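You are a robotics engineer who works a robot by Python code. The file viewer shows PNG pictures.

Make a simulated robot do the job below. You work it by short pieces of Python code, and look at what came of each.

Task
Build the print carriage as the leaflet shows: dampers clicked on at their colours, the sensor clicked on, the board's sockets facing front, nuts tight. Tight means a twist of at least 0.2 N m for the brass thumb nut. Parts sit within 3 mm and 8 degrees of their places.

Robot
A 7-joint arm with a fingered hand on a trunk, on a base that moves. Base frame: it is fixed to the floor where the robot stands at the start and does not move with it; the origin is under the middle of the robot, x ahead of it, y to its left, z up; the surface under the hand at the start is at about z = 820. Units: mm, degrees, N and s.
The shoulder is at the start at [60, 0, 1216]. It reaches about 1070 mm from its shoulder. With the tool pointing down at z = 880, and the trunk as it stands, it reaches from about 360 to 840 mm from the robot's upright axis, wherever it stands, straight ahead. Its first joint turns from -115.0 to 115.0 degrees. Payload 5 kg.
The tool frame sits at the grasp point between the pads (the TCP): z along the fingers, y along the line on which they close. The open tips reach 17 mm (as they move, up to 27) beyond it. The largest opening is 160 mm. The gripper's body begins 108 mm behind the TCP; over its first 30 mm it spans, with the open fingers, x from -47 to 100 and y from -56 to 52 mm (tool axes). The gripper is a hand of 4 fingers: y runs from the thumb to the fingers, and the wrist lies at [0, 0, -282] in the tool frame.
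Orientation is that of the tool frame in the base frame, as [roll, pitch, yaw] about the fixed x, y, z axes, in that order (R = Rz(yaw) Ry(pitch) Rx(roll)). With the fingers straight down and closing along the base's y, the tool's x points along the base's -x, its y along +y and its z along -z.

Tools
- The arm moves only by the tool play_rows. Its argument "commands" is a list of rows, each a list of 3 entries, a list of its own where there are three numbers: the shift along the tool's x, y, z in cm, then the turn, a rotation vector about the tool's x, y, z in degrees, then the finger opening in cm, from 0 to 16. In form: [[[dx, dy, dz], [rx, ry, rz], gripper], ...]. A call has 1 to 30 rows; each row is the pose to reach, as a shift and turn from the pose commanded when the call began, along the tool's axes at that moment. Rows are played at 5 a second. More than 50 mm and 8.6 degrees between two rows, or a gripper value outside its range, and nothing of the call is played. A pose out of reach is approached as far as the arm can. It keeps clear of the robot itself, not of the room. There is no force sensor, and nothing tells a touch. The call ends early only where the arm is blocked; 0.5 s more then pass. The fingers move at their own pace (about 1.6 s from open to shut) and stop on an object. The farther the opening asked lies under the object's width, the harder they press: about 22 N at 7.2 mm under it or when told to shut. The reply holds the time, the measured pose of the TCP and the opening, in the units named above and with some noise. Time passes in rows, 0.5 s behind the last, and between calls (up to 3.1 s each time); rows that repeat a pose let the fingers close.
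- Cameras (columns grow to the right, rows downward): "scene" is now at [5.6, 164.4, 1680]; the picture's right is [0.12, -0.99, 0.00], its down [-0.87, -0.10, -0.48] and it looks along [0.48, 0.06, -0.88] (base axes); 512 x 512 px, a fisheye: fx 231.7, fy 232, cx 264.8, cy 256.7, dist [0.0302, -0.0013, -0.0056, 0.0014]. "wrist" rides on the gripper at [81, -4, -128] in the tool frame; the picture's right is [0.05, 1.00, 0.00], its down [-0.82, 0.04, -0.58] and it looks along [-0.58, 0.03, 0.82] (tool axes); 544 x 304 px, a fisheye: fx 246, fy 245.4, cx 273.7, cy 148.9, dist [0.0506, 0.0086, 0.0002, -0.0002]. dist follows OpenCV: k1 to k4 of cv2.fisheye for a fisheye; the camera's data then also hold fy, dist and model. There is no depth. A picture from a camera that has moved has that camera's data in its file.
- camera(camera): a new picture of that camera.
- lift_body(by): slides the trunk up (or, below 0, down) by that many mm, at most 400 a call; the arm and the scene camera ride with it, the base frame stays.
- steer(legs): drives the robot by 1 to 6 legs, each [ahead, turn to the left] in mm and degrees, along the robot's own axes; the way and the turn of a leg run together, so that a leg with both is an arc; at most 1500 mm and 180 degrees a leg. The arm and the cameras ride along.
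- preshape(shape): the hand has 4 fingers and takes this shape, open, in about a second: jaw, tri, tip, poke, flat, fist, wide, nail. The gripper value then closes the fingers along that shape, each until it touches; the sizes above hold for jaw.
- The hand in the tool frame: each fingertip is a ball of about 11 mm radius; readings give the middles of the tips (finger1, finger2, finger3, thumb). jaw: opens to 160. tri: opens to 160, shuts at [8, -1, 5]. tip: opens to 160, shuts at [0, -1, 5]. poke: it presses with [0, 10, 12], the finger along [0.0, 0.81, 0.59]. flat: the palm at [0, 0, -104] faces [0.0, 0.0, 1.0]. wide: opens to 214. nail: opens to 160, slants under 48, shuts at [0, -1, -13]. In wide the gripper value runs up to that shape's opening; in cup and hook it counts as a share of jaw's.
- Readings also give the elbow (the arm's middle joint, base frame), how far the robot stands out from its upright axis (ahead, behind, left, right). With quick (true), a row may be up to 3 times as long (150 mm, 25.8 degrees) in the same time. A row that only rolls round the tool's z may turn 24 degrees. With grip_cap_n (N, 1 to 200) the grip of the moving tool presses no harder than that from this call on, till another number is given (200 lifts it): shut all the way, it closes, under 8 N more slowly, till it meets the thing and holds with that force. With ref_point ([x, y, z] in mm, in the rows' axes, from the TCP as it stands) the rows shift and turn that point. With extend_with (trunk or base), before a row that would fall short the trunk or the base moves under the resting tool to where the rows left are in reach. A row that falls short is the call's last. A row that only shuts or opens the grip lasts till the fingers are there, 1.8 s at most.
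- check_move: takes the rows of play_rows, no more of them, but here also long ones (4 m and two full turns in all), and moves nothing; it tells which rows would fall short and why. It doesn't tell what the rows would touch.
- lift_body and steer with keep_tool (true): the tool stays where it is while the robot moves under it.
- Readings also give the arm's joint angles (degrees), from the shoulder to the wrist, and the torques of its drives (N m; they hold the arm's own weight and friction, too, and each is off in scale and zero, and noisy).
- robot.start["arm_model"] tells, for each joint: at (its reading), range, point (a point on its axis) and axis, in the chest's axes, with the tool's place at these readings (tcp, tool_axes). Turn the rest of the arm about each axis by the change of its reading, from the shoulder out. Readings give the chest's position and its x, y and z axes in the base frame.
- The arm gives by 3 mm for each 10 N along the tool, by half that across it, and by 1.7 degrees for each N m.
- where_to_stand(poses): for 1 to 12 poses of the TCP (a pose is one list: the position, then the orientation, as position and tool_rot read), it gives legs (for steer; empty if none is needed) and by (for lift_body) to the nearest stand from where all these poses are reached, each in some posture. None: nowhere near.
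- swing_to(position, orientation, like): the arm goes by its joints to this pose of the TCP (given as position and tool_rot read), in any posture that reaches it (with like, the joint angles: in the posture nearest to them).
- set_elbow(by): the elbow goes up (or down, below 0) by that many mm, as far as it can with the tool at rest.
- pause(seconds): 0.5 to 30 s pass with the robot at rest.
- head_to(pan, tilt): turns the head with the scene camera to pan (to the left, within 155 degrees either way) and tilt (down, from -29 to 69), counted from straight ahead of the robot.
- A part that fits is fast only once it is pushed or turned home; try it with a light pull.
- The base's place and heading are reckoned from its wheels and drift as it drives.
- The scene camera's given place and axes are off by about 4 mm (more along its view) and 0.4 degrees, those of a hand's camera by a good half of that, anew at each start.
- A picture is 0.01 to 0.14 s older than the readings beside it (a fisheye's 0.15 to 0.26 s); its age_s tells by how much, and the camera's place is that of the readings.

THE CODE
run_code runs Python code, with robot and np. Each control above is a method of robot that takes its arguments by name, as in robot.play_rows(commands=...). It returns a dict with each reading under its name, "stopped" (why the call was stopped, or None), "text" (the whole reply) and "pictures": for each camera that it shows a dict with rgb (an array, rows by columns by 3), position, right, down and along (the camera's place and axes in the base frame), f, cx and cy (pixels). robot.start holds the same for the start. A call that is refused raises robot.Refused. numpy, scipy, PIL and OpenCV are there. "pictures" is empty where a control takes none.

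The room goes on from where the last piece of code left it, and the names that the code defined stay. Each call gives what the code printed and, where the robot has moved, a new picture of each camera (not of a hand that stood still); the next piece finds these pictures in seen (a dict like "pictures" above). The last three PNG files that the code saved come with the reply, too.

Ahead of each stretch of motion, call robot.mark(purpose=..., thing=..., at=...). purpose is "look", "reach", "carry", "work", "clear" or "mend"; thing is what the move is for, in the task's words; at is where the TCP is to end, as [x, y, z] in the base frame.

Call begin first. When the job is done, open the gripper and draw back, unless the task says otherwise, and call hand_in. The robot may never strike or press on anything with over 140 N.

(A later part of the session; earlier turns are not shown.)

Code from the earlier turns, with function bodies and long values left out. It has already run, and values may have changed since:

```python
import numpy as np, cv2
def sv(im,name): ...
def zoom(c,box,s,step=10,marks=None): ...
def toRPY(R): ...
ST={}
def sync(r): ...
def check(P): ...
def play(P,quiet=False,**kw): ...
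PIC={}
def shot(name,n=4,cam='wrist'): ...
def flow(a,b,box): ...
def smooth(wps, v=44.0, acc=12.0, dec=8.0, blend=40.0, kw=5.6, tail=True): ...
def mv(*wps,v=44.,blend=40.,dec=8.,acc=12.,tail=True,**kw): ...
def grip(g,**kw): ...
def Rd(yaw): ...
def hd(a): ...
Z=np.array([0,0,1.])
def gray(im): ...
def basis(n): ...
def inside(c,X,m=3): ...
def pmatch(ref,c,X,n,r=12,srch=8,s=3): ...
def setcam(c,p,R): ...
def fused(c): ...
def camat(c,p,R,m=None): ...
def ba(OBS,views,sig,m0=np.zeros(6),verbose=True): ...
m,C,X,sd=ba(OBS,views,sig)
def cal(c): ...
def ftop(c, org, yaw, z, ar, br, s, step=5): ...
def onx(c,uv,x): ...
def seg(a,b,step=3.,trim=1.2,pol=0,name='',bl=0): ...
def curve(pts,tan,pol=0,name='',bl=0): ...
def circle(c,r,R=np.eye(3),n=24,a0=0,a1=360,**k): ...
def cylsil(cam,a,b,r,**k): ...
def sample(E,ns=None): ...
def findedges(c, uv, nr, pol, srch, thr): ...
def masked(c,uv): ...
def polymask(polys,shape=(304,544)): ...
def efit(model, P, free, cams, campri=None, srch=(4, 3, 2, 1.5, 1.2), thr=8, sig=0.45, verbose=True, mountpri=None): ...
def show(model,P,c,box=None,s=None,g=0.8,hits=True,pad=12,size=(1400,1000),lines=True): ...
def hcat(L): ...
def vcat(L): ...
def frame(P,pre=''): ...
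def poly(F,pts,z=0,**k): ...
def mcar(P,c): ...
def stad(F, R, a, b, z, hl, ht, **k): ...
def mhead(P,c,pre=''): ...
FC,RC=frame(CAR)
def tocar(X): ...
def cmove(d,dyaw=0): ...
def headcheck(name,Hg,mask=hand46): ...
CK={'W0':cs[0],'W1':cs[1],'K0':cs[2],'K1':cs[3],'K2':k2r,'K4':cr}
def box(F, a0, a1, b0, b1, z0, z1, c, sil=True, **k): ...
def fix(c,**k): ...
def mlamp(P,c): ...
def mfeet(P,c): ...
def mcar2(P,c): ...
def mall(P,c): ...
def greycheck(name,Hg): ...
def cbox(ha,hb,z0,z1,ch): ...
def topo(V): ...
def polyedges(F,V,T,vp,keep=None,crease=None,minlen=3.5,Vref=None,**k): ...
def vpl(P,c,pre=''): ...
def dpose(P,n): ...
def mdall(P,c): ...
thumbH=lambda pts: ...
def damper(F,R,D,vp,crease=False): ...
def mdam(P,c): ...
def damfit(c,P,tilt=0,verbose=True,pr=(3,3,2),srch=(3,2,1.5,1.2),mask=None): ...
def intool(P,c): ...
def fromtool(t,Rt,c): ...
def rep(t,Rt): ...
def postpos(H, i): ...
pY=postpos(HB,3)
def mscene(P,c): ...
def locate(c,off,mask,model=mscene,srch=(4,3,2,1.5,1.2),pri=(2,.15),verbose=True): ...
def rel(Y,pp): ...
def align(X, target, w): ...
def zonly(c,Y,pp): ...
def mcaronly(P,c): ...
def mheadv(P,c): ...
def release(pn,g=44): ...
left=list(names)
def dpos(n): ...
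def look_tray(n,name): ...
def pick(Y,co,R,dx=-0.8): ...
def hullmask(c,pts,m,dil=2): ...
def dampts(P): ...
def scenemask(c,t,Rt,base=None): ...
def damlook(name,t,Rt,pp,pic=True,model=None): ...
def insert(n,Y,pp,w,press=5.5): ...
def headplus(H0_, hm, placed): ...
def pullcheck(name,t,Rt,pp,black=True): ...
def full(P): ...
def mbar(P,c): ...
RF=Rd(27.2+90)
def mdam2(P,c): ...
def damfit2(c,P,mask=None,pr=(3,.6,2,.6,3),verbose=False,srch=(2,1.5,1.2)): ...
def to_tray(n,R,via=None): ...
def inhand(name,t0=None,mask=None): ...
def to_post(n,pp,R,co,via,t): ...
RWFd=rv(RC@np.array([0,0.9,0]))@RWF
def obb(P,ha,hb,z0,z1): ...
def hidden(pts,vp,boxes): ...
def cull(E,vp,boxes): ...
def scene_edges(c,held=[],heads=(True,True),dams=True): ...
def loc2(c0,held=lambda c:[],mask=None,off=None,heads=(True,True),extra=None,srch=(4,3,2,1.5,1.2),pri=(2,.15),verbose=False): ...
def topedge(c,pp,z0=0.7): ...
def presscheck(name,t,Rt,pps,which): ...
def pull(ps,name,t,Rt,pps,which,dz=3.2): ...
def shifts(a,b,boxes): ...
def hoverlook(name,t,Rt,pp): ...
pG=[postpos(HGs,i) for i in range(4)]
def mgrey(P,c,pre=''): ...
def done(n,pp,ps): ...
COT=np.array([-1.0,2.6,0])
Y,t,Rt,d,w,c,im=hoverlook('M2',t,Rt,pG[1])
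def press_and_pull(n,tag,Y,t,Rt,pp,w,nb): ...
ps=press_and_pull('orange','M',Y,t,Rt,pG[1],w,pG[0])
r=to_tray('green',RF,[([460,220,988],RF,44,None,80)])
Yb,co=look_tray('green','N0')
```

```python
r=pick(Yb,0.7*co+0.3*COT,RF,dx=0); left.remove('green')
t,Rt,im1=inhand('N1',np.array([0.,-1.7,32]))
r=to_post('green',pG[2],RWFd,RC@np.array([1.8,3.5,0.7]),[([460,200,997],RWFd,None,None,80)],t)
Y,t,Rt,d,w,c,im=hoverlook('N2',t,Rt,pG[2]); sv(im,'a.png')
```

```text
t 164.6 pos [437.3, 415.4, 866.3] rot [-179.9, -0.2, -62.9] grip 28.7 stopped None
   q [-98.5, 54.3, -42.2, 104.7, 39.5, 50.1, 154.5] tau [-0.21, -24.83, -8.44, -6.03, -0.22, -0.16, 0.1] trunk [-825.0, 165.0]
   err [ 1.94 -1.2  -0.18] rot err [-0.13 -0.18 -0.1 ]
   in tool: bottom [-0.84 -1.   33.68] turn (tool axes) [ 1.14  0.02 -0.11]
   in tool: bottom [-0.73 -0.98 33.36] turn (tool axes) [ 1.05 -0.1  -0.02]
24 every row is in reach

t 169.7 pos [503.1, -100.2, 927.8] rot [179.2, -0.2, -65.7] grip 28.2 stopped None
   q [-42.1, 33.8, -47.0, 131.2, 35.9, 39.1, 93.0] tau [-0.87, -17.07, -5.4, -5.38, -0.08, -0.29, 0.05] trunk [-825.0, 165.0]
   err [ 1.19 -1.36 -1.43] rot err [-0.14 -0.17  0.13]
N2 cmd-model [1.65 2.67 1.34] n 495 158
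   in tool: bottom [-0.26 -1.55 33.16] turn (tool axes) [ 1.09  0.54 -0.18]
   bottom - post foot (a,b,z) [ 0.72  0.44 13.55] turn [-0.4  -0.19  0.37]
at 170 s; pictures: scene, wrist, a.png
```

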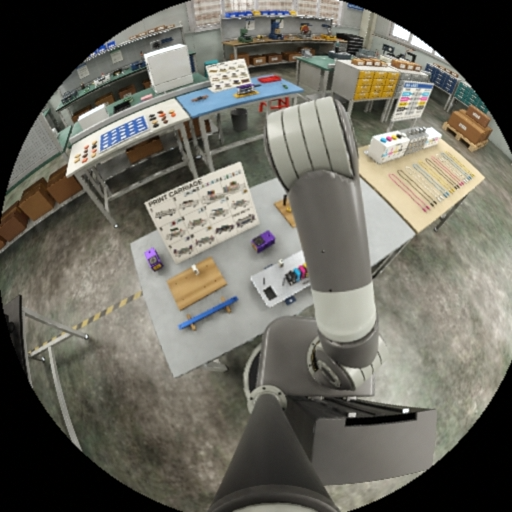

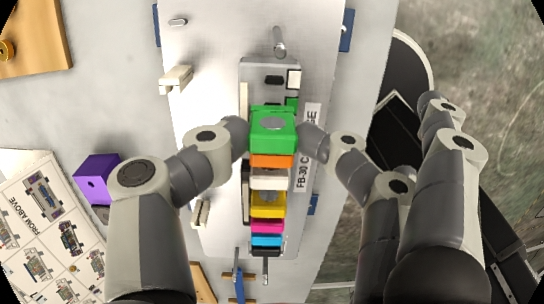

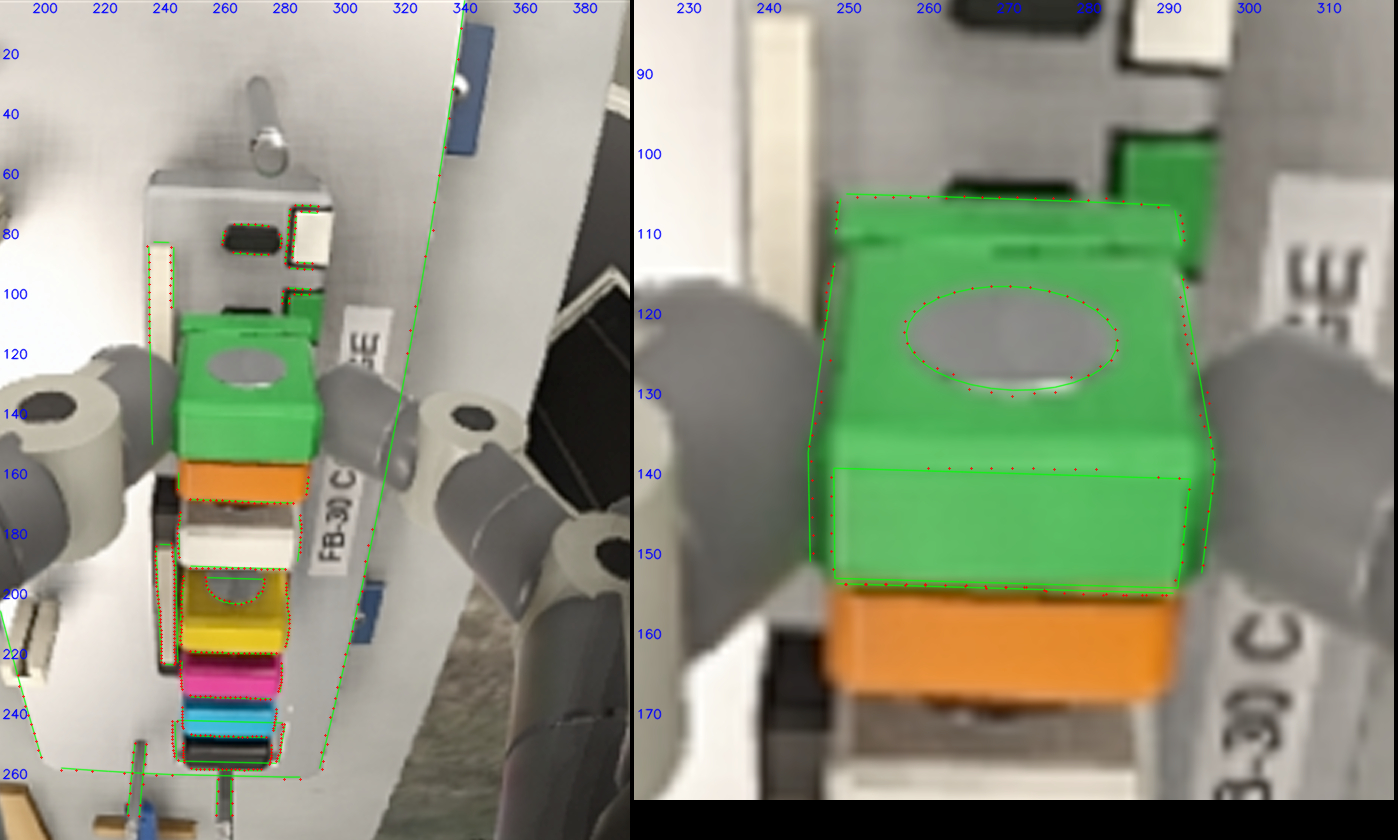

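```python
def press_and_pull(n,tag,Y,t,Rt,pp,w,nb,dz=3.0):
    ps=insert(n,Y,pp,np.array(w)*[.6,.8,.8],press=6)
    c=presscheck(tag+'3',t,Rt,(pp,nb,pY),1); h=topedge(c,pp)
    if h>2.3: print('NOT DOWN'); return ps
    c=pull(ps,tag+'4',t,Rt,(pp,nb,pY),1,dz=dz)
    sv(hcat([zoom(PIC[k],(215,0,345,230),4.3) for k in(tag+'3',tag+'4')]),'a.png')
    return ps
ps=press_and_pull('green','N',Y,t,Rt,pG[2],w,pG[1])
```

```text
t 171.3 pos [502.1, -98.8, 914.3] rot [179.1, 0.0, -66.0] grip 29.0 stopped None
   q [-40.1, 35.6, -44.8, 130.9, 38.7, 37.8, 91.7] tau [1.09, -12.24, -4.07, -3.27, -0.25, -1.14, 0.06] trunk [-825.0, 165.0]
   err [0.55 0.79 3.62] rot err [-0.09 -0.21  0.01]
N3 pressed: tops [0.79, 0.88, 0.26] cmd-model [ 1.51  2.75 -3.03] n 456
t 172.4 pos [502.6, -100.4, 919.1] rot [179.0, 0.0, -66.2] grip 28.5 stopped None
   q [-40.8, 35.1, -45.6, 130.9, 37.6, 38.4, 92.3] tau [-1.12, -17.71, -6.44, -5.57, -0.14, -0.34, 0.15] trunk [-825.0, 165.0]
   err [ 1.05 -0.81 -0.58] rot err [-0.13 -0.12 -0.19]
N4 pulled: tops [3.77, 3.38, 0.7] cmd-model [2.05 2.75 1.93] n 322
at 172 s; pictures: scene, wrist, a.png
```

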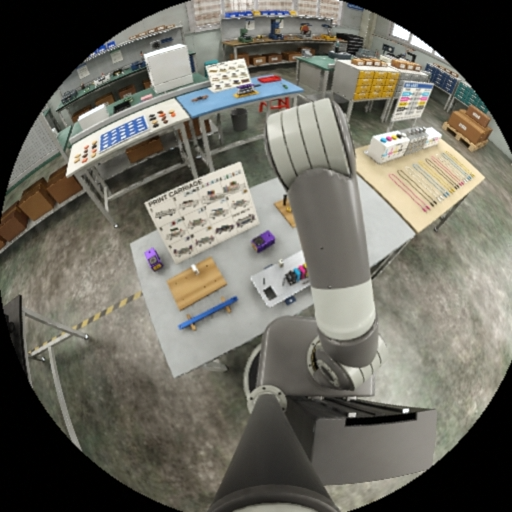

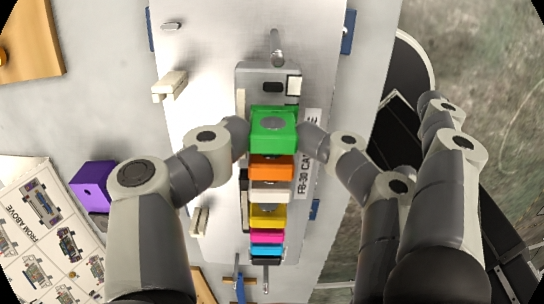

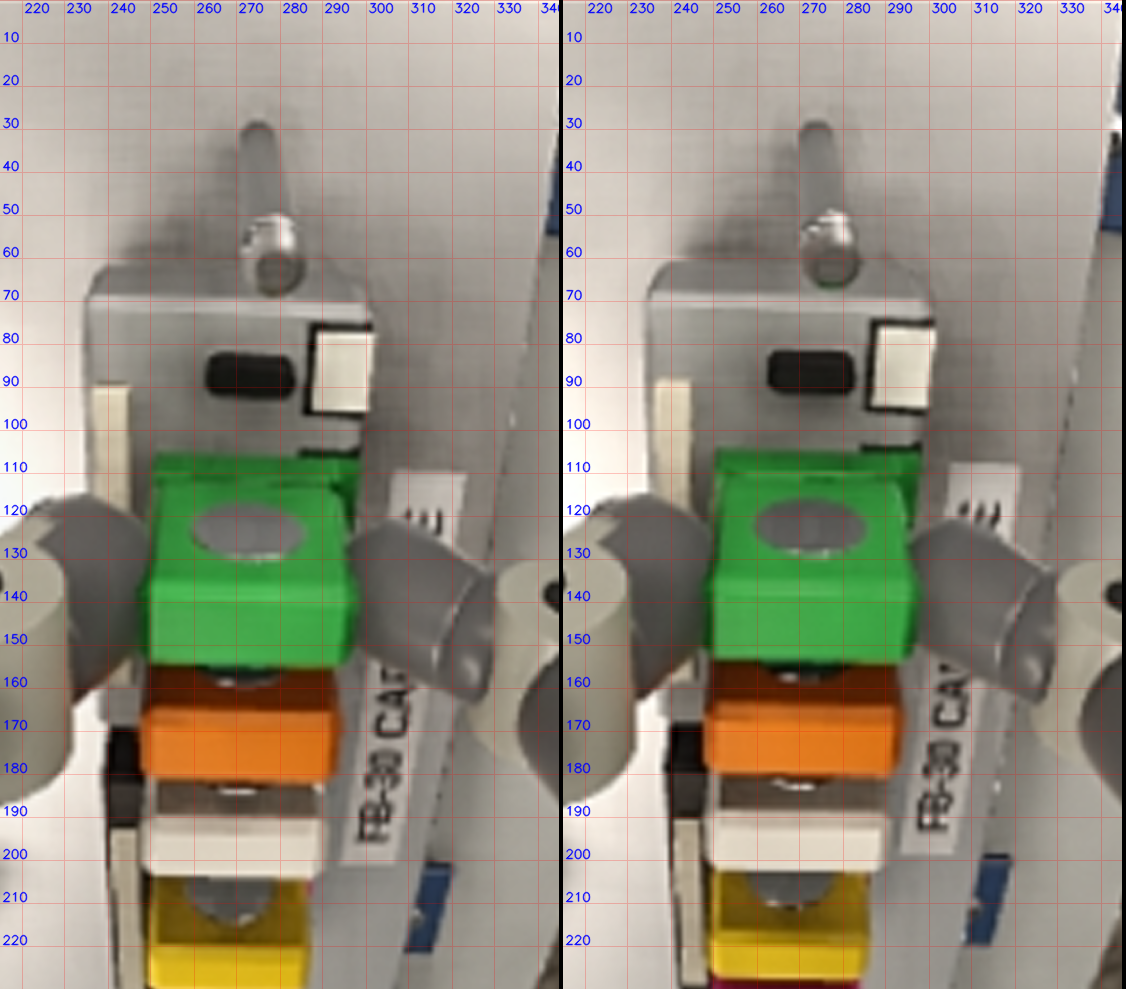

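```python
done('green',pG[2],ps-Z*1.0)
r=to_tray('white2',RF,[([490,200,988],RF,44,None,80)]); print(r['elbow'],r['fingertips'])
Yb,co=look_tray('white2','O0')
```

```text
22 every row is in reach

t 179.1 pos [530.0, 408.0, 904.5] rot [-179.9, -0.2, -63.0] grip 43.1 stopped None
   q [-89.2, 55.6, -44.4, 94.1, 31.6, 59.5, 150.6] tau [-0.45, -26.55, -8.5, -7.22, -0.09, -0.33, 0.04] trunk [-825.0, 165.0]
   err [ 0.85 -0.68  0.09] rot err [-0.13 -0.18 -0.2 ]
[224.4, 307.8, 1411.8] [[30.7, 121.7, -11.4], [-0.4, 31.4, 6.0], [-30.8, 122.3, -12.8], [0.1, -33.8, 3.7]]
white2 moved by [-0.    0.01 -0.02] yaw 27.4 cmd-model [-1.21  2.33 -1.26] n 124 med 0.2091580729561764
at 179 s; pictures: scene, wrist, a.png
```

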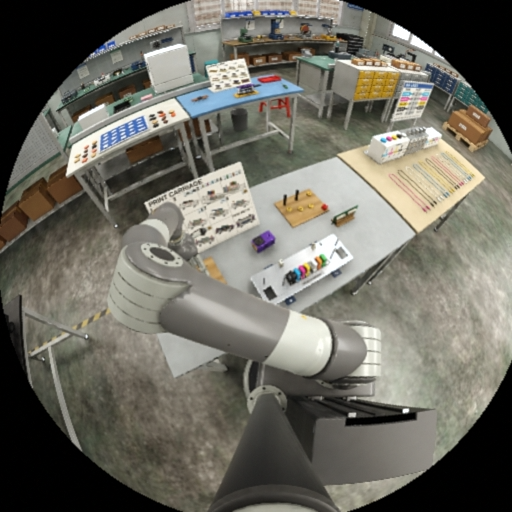

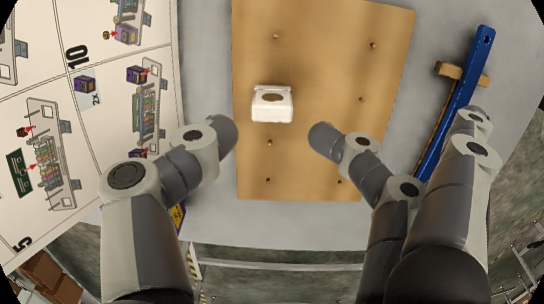

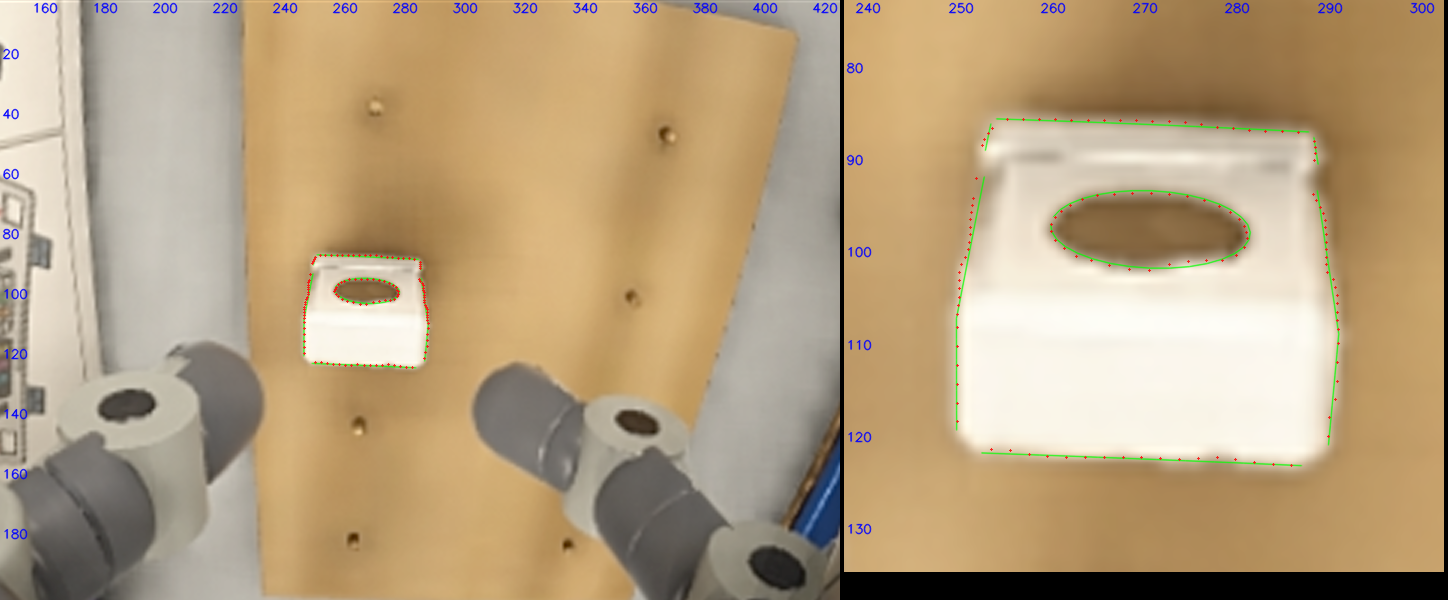

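```python
r=pick(Yb,0.6*co+0.4*COT,RF,dx=0); left.remove('white2')
t,Rt,im1=inhand('O1',np.array([0.,-1.7,32]))
r=to_post('white2',pG[3],RWFd,RC@np.array([1.8,3.0,1.0]),[([490,200,997],RWFd,None,None,80)],t)
Y,t,Rt,d,w,c,im=hoverlook('O2',t,Rt,pG[3]); sv(im,'a.png')
```

```text
t 182.5 pos [531.0, 407.6, 865.5] rot [-179.9, -0.2, -63.0] grip 29.2 stopped None
   q [-87.7, 59.2, -42.1, 93.3, 35.2, 56.1, 150.2] tau [-0.29, -27.53, -8.52, -7.16, -0.18, -0.23, 0.02] trunk [-825.0, 165.0]
   err [ 1.98 -0.93 -0.13] rot err [-0.13 -0.18 -0.2 ]
   in tool: bottom [-0.03 -1.43 30.82] turn (tool axes) [0.57 0.02 0.06]
   in tool: bottom [ 0.13 -1.4  30.55] turn (tool axes) [0.47 0.22 0.04]
25 every row is in reach

t 187.8 pos [510.7, -120.4, 925.8] rot [179.0, 0.0, -65.8] grip 28.8 stopped None
   q [-38.6, 35.3, -46.2, 128.9, 35.3, 40.2, 91.1] tau [-0.36, -18.02, -5.71, -5.52, -0.11, -0.32, 0.0] trunk [-825.0, 165.0]
   err [ 0.36 -1.62 -0.93] rot err [-0.04  0.09  0.03]
O2 cmd-model [2.01 1.88 1.26] n 446 151
   in tool: bottom [ 0.39 -1.87 30.31] turn (tool axes) [0.73 0.32 0.23]
   bottom - post foot (a,b,z) [ 0.17  0.92 13.97] turn [-0.19  0.36 -0.22]
at 188 s; pictures: scene, wrist, a.png
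```

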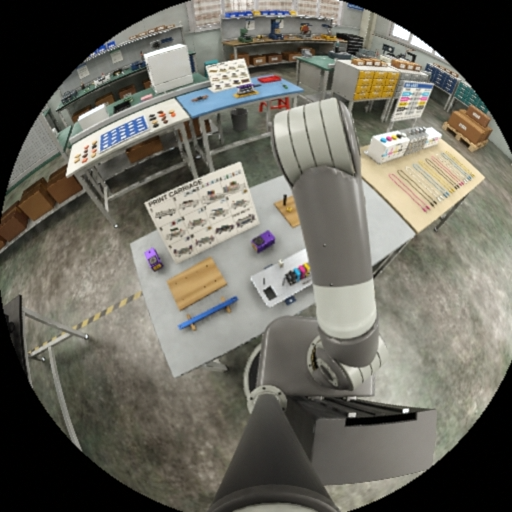

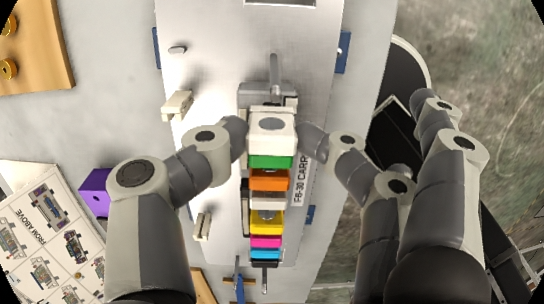

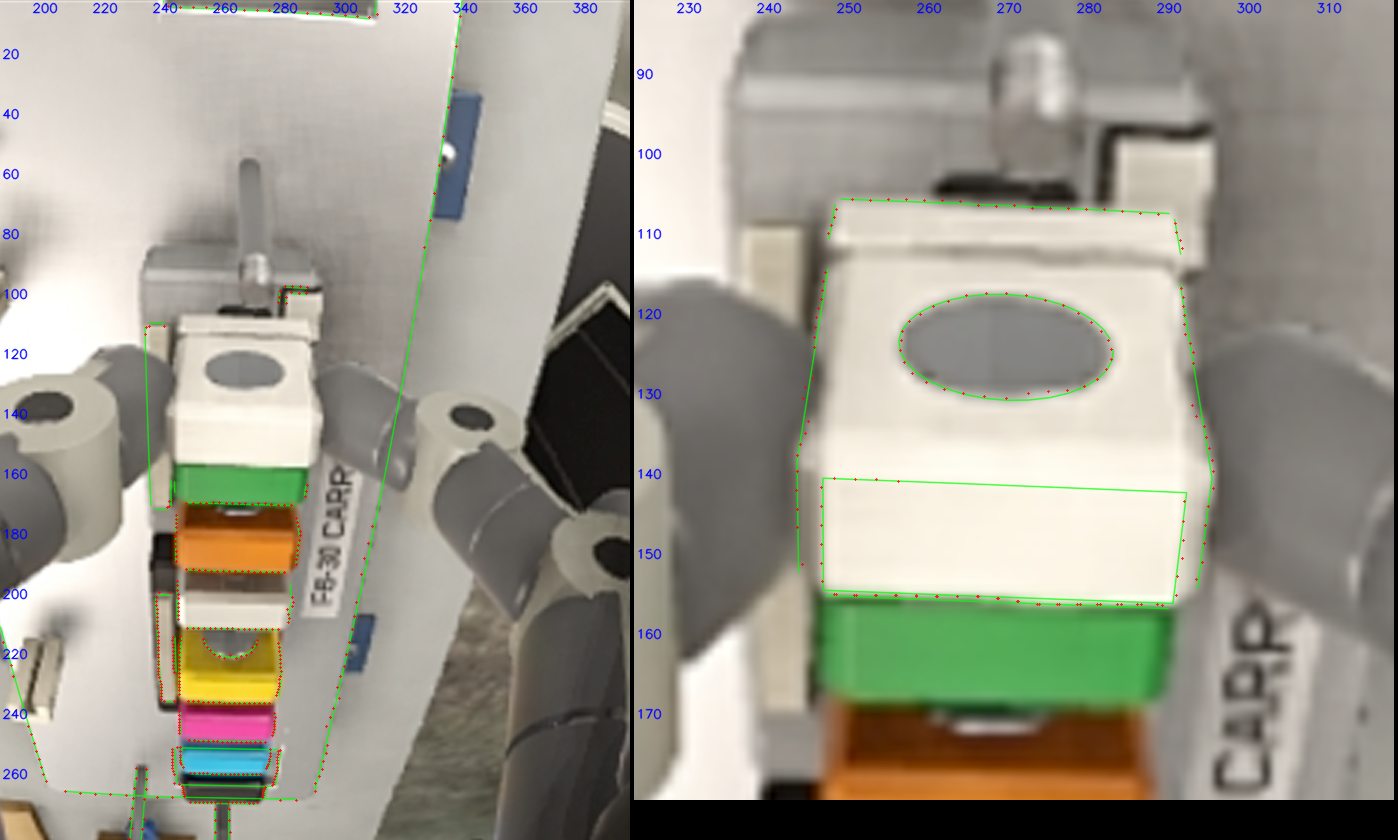

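```python
ps=press_and_pull('white2','O',Y,t,Rt,pG[3],w,pG[2],dz=3.3)
```

```text
t 189.4 pos [510.7, -120.1, 913.4] rot [179.6, 0.0, -65.8] grip 29.7 stopped None
   q [-35.9, 36.6, -43.6, 128.9, 38.7, 38.3, 88.7] tau [0.94, -12.53, -3.75, -3.74, -0.17, -1.09, 0.02] trunk [-825.0, 165.0]
   err [ 0.26 -0.31  5.65] rot err [ 0.02 -0.23 -0.07]
O3 pressed: tops [0.5, 0.8, 0.85] cmd-model [ 2.04  2.32 -3.69] n 430
t 190.6 pos [510.5, -120.3, 916.9] rot [179.4, 0.0, -65.9] grip 29.1 stopped None
   q [-36.6, 36.2, -44.3, 129.0, 37.8, 38.8, 89.2] tau [0.63, -18.49, -6.04, -6.23, -0.29, -0.37, 0.03] trunk [-825.0, 165.0]
   err [ 0.06 -0.51 -0.15] rot err [-0.07 -0.05 -0.17]
O4 pulled: tops [2.82, 2.61, 0.66] cmd-model [2.17 1.77 3.17] n 325
at 191 s; pictures: scene, wrist, a.png
```

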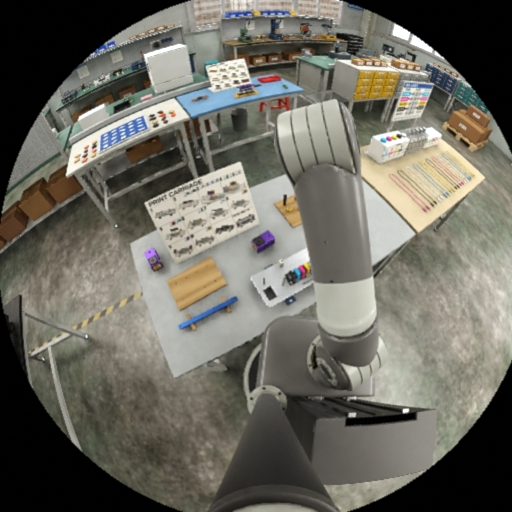

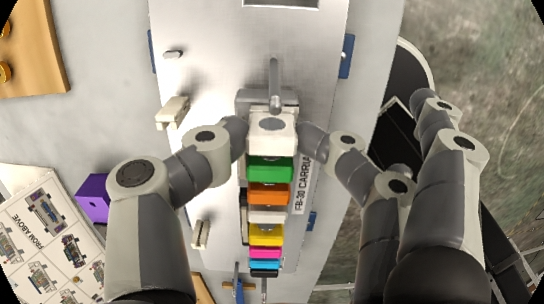

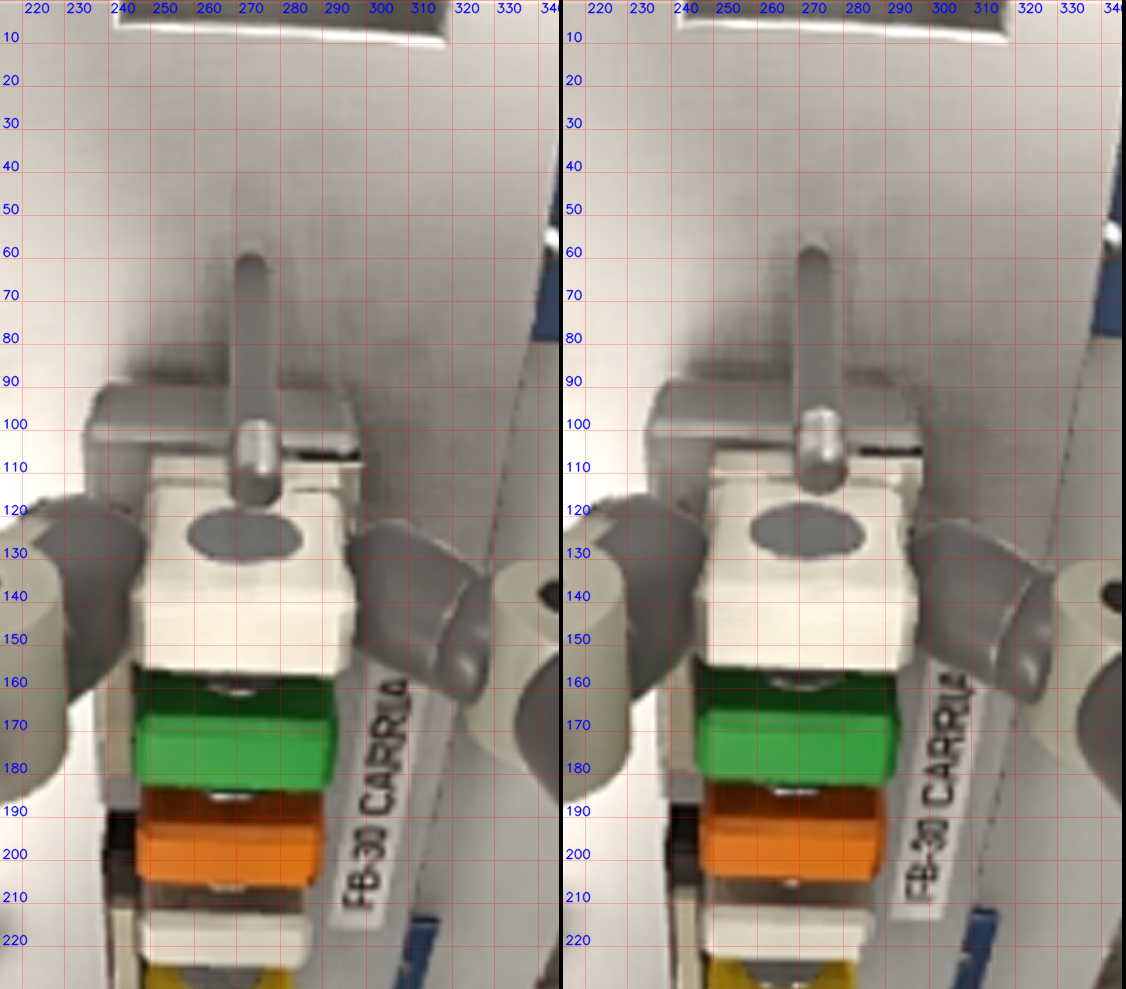

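```python
import inspect
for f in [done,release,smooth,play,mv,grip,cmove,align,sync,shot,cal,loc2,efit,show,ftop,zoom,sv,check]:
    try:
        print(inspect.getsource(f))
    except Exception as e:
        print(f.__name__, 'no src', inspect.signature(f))
print(ST['p'],ST['g'],toRPY(ST['R']),ps)
print(list(PIC.keys()))
print(list(CK.keys()), list(C.keys()))
```

```text
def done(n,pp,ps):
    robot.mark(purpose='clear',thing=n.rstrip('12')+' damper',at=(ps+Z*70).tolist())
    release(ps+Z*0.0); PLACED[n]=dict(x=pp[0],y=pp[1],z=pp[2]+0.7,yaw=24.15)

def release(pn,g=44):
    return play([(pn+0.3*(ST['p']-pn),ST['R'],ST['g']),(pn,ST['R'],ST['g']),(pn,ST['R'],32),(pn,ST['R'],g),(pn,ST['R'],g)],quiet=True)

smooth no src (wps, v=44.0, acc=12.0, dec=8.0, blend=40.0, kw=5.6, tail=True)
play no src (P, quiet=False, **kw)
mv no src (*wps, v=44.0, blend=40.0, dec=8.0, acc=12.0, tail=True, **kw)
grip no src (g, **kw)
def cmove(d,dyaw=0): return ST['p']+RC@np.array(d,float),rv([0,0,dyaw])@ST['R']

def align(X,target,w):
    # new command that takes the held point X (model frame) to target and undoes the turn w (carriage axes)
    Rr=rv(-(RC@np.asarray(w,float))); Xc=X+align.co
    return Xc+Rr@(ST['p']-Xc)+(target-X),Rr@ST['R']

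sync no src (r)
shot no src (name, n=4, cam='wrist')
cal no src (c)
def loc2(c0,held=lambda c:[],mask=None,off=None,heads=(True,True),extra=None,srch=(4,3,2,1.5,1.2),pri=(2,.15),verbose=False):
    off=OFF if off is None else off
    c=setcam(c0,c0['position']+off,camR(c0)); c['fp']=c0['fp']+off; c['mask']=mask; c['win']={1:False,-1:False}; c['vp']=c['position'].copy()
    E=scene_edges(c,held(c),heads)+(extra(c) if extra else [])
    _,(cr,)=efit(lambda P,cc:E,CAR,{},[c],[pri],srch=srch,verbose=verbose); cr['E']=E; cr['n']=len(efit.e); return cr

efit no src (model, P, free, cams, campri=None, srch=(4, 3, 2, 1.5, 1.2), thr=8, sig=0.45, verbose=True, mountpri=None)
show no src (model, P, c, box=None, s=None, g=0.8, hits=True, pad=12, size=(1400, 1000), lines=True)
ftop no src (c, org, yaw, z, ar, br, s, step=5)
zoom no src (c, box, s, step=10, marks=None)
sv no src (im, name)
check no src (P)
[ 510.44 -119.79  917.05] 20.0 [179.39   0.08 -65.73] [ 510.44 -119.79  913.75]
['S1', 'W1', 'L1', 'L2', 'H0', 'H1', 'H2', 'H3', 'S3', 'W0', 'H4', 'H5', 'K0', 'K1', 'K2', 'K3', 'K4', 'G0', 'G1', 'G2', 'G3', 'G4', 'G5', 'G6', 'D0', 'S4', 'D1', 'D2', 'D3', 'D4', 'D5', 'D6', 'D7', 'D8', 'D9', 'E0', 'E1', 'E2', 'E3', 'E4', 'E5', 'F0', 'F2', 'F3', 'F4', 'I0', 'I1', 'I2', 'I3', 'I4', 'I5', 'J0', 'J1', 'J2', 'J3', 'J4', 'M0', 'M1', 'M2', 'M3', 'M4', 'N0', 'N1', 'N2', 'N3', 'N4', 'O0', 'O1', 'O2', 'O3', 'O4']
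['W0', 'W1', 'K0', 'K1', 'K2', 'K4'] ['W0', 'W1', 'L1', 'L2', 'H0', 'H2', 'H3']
at 191 s; pictures: none, as the robot has not moved
```

```python
done('white2',pG[3],ps-Z*0.5)
r=mv((np.array([ST['p'][0],ST['p'][1],990.]),ST['R'],44))
c=shot('P0'); s=shot('S5',cam='scene')
print(c.keys())
sv(zoom(s,(100,100,420,340),4),'a.png')
sv(zoom(c,(0,0,544,304),2.5,step=20),'b.png')
```

```text
t 193.9 pos [512.1, -120.6, 990.7] rot [179.5, -0.1, -65.9] grip 43.9 stopped None
   q [-46.1, 27.9, -55.6, 128.4, 23.0, 47.8, 96.7] tau [-0.87, -13.96, -5.05, -7.43, -0.31, -0.18, 0.06] trunk [-825.0, 165.0]
   err [ 1.66 -0.81  0.7 ] rot err [-0.12 -0.18 -0.17]
dict_keys(['position', 'right', 'down', 'along', 'f', 'cx', 'cy', 'fy', 'dist', 'model', 'age_s', 'rgb', 'sd', 'tp', 'tR', 'cp', 'cR', 'q', 'tips', 'g'])
at 194 s; pictures: scene, wrist, a.png, b.png
```

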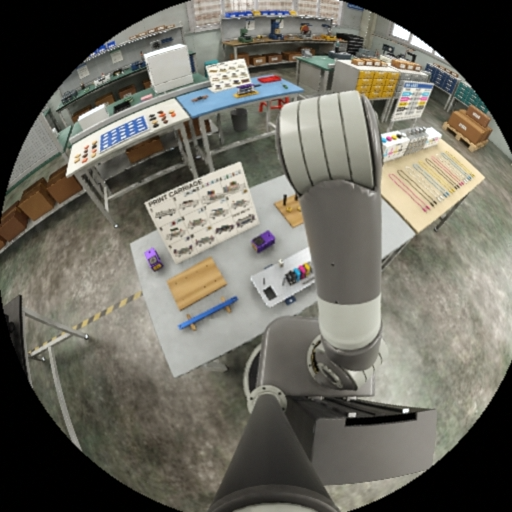

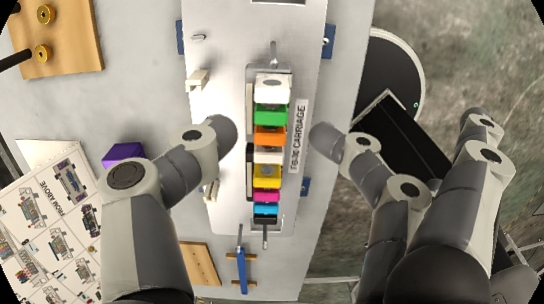

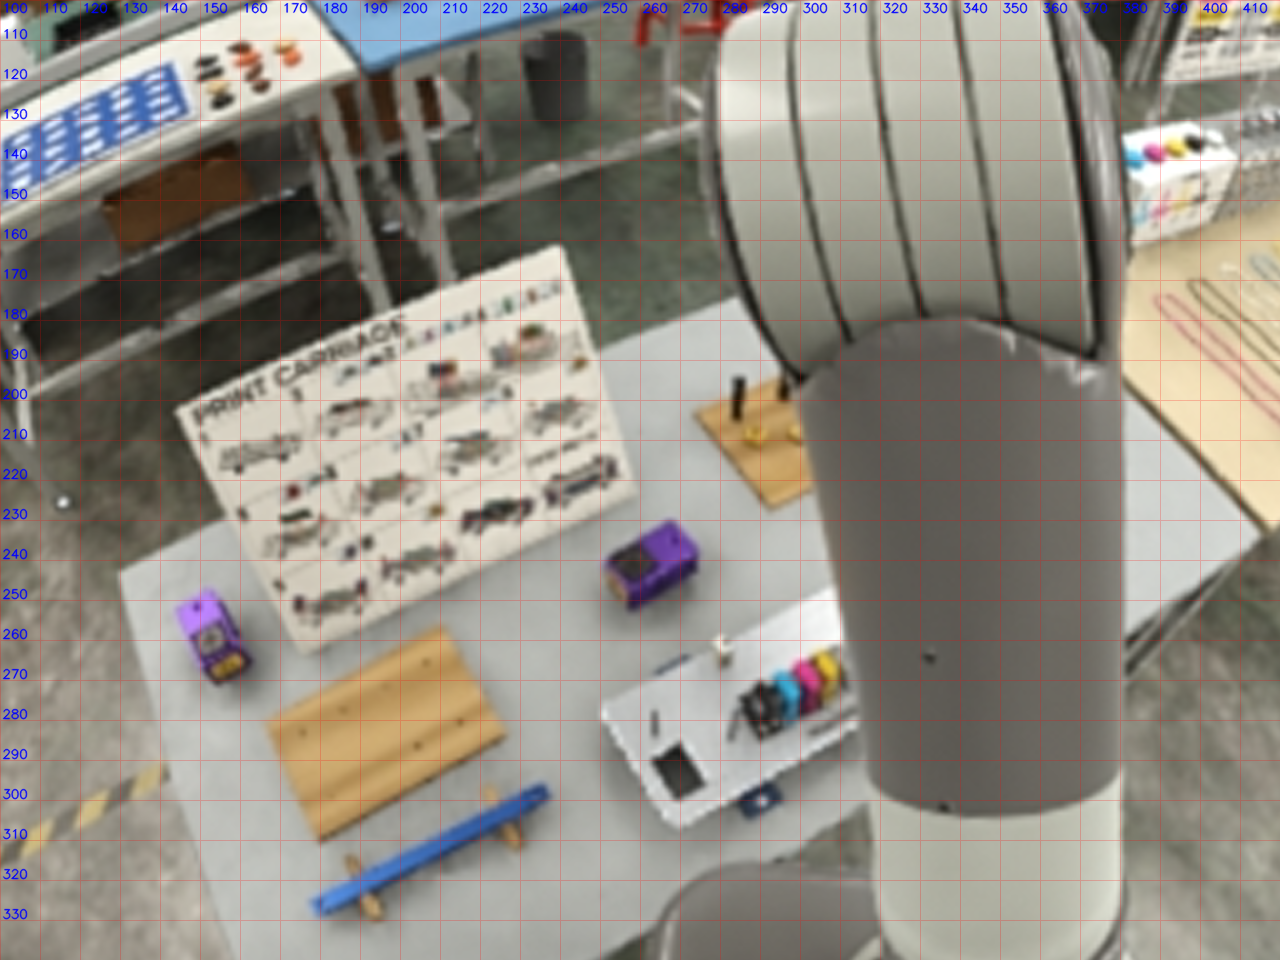

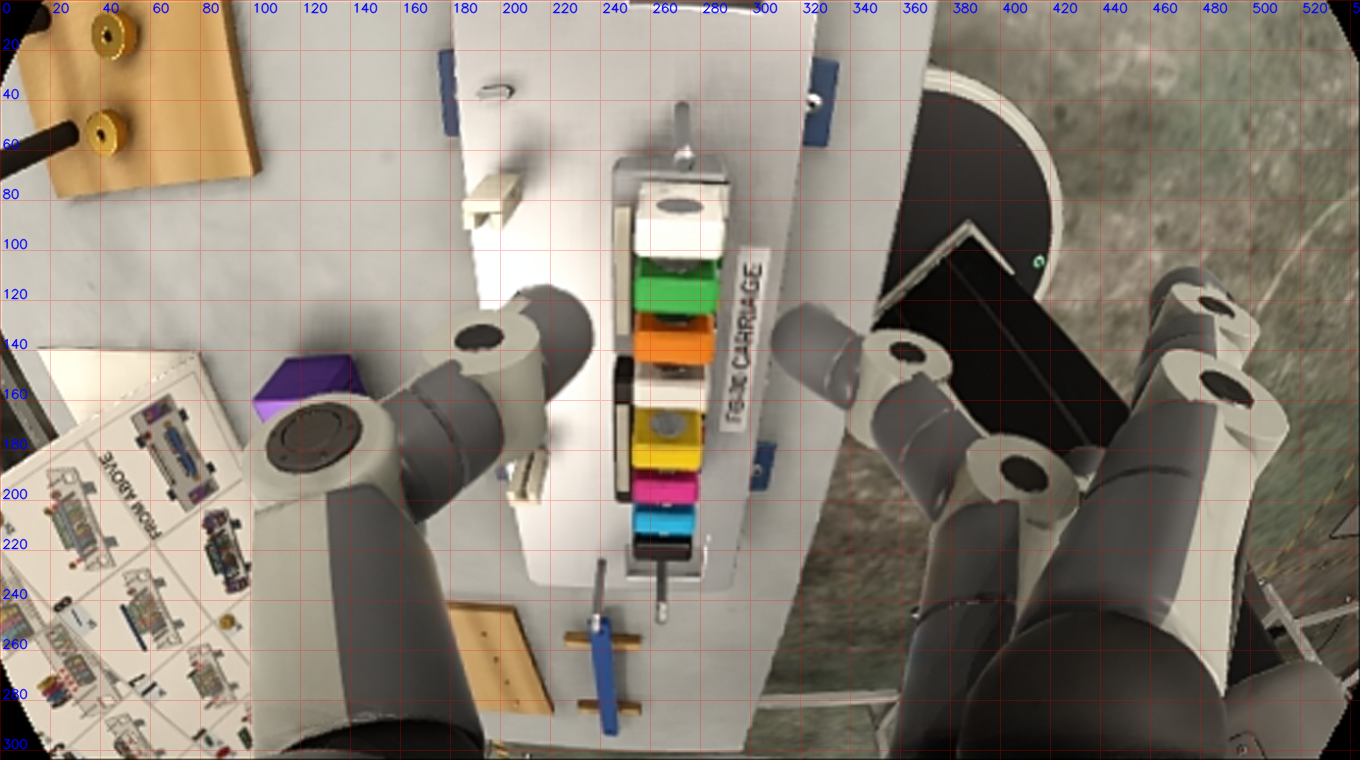

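```python
ims=[]
for n in ['L1','L2','G0','G1','G2','G3','G4','W1']:
    im=PIC[n]['rgb']; 
    import cv2
    im=cv2.resize(np.asarray(im).astype(np.uint8),None,fx=1.3,fy=1.3,interpolation=cv2.INTER_CUBIC).copy()
    cv2.putText(im,n,(5,25),0,0.9,(255,0,0),2)
    ims.append(im)
sv(np.vstack([np.hstack(ims[i:i+2]) for i in range(0,8,2)]),'a.png')
import os
print([f for f in os.listdir('.') if f.endswith('.png')], os.getcwd())
```

```text
['a.png', 'c.png', 'b.png'] /workdir/runs/start0
at 194 s; pictures: a.png
```

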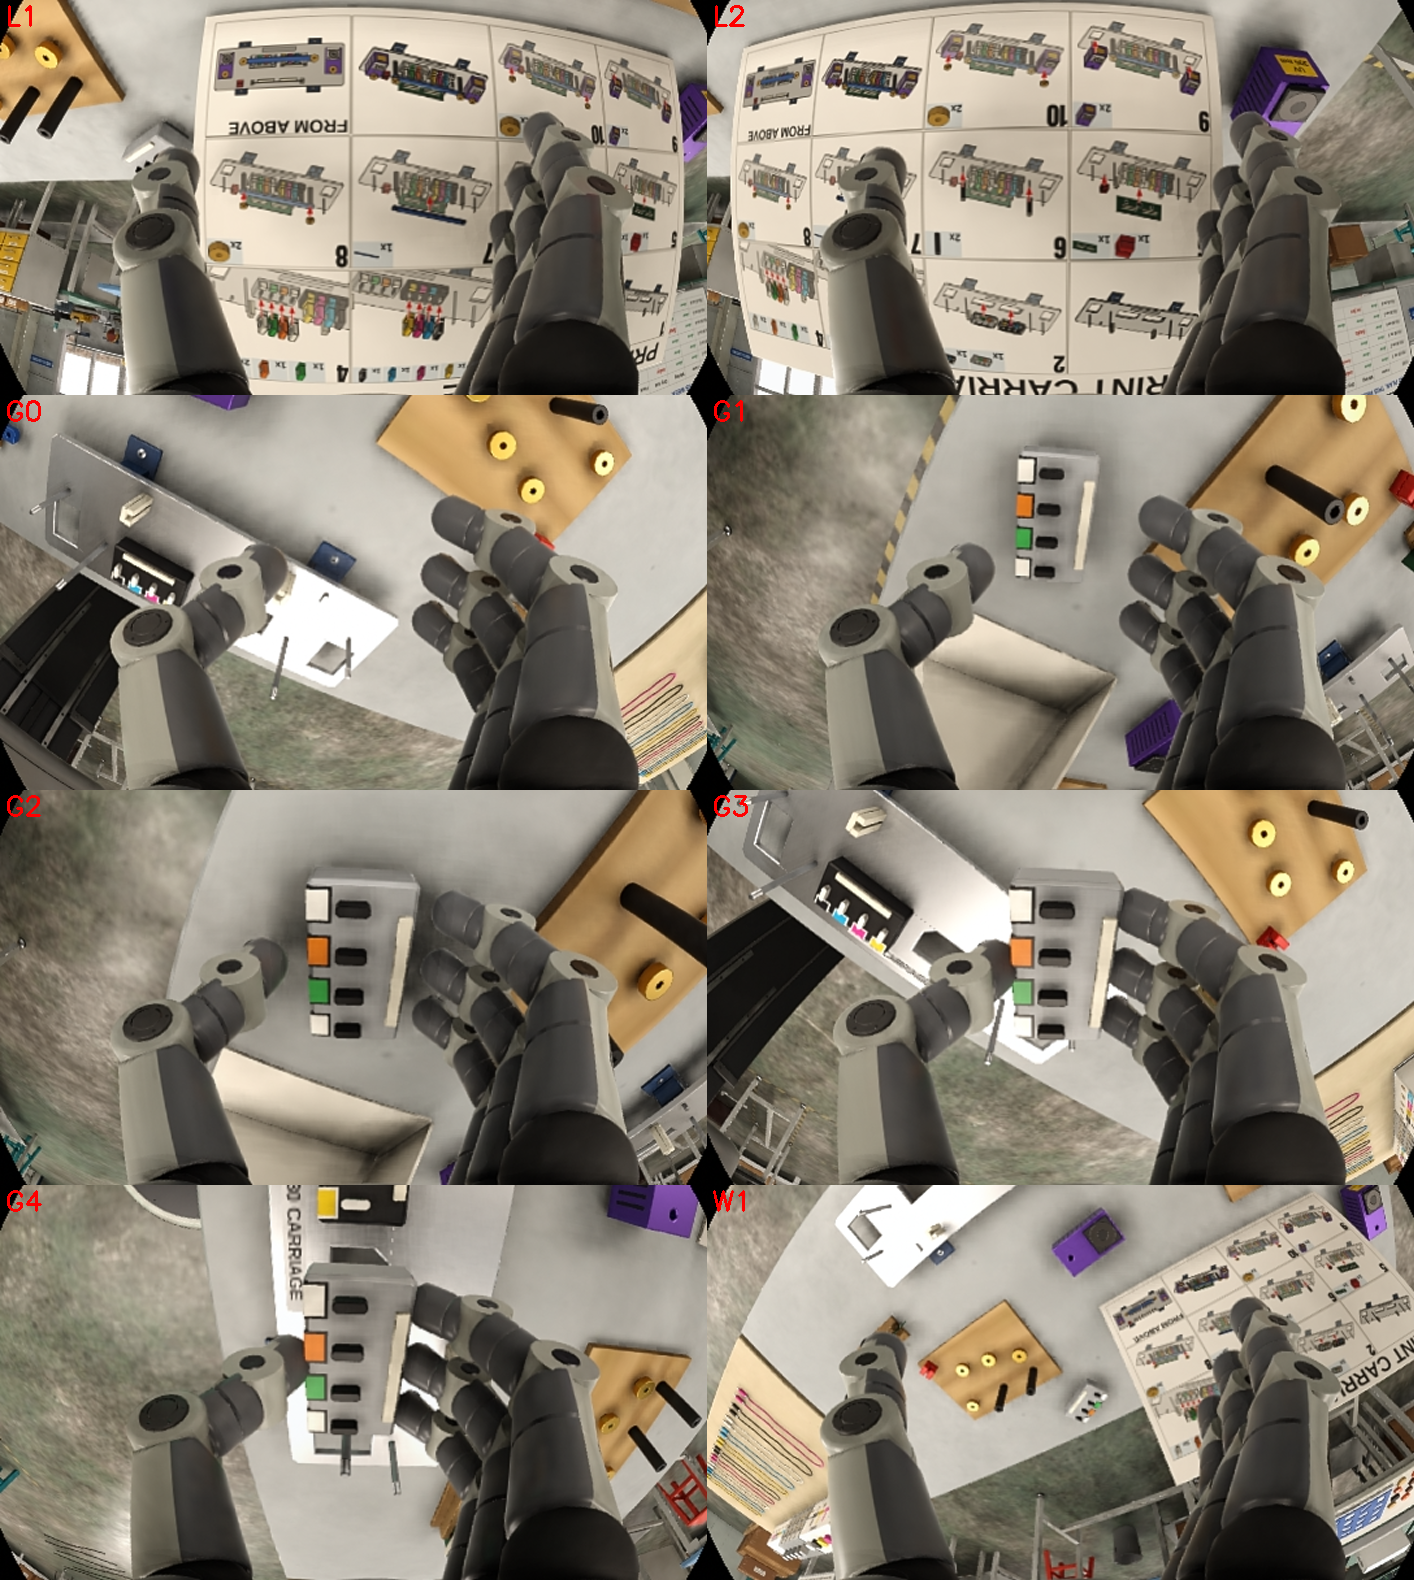

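```python
def zz(c,box,s,g=1.0,rot=False):
    im=np.asarray(c['rgb']).astype(np.uint8)[box[1]:box[3],box[0]:box[2]]
    im=cv2.resize(im,None,fx=s,fy=s,interpolation=cv2.INTER_LANCZOS4)
    if g!=1: im=(255*(im/255.)**g).astype(np.uint8)
    return im[::-1,::-1].copy() if rot else im
def pad(ims,ax=1):
    ims=[np.asarray(i)[...,:3] for i in ims]
    if ax==1:
        H=max(i.shape[0] for i in ims); return np.hstack([np.pad(i,((0,H-i.shape[0]),(0,4),(0,0))) for i in ims])
    W=max(i.shape[1] for i in ims); return np.vstack([np.pad(i,((0,4),(0,W-i.shape[1]),(0,0))) for i in ims])
a=pad([zz(PIC['L2'],(275,100,390,205),7,rot=True),zz(PIC['L1'],(160,20,275,85),6,rot=True)])
b=pad([zz(PIC['G3'],(410,90,465,140),8,0.7),zz(PIC['W1'],(150,120,190,160),10,0.7),zz(PIC['G1'],(505,45,544,100),8,0.7)])
sv(pad([a,b],0),'a.png')
sv(pad([zz(PIC['S1'],(270,150,420,270),8,0.8)]),'b.png')
```

```text
at 194 s; pictures: a.png, b.png
```

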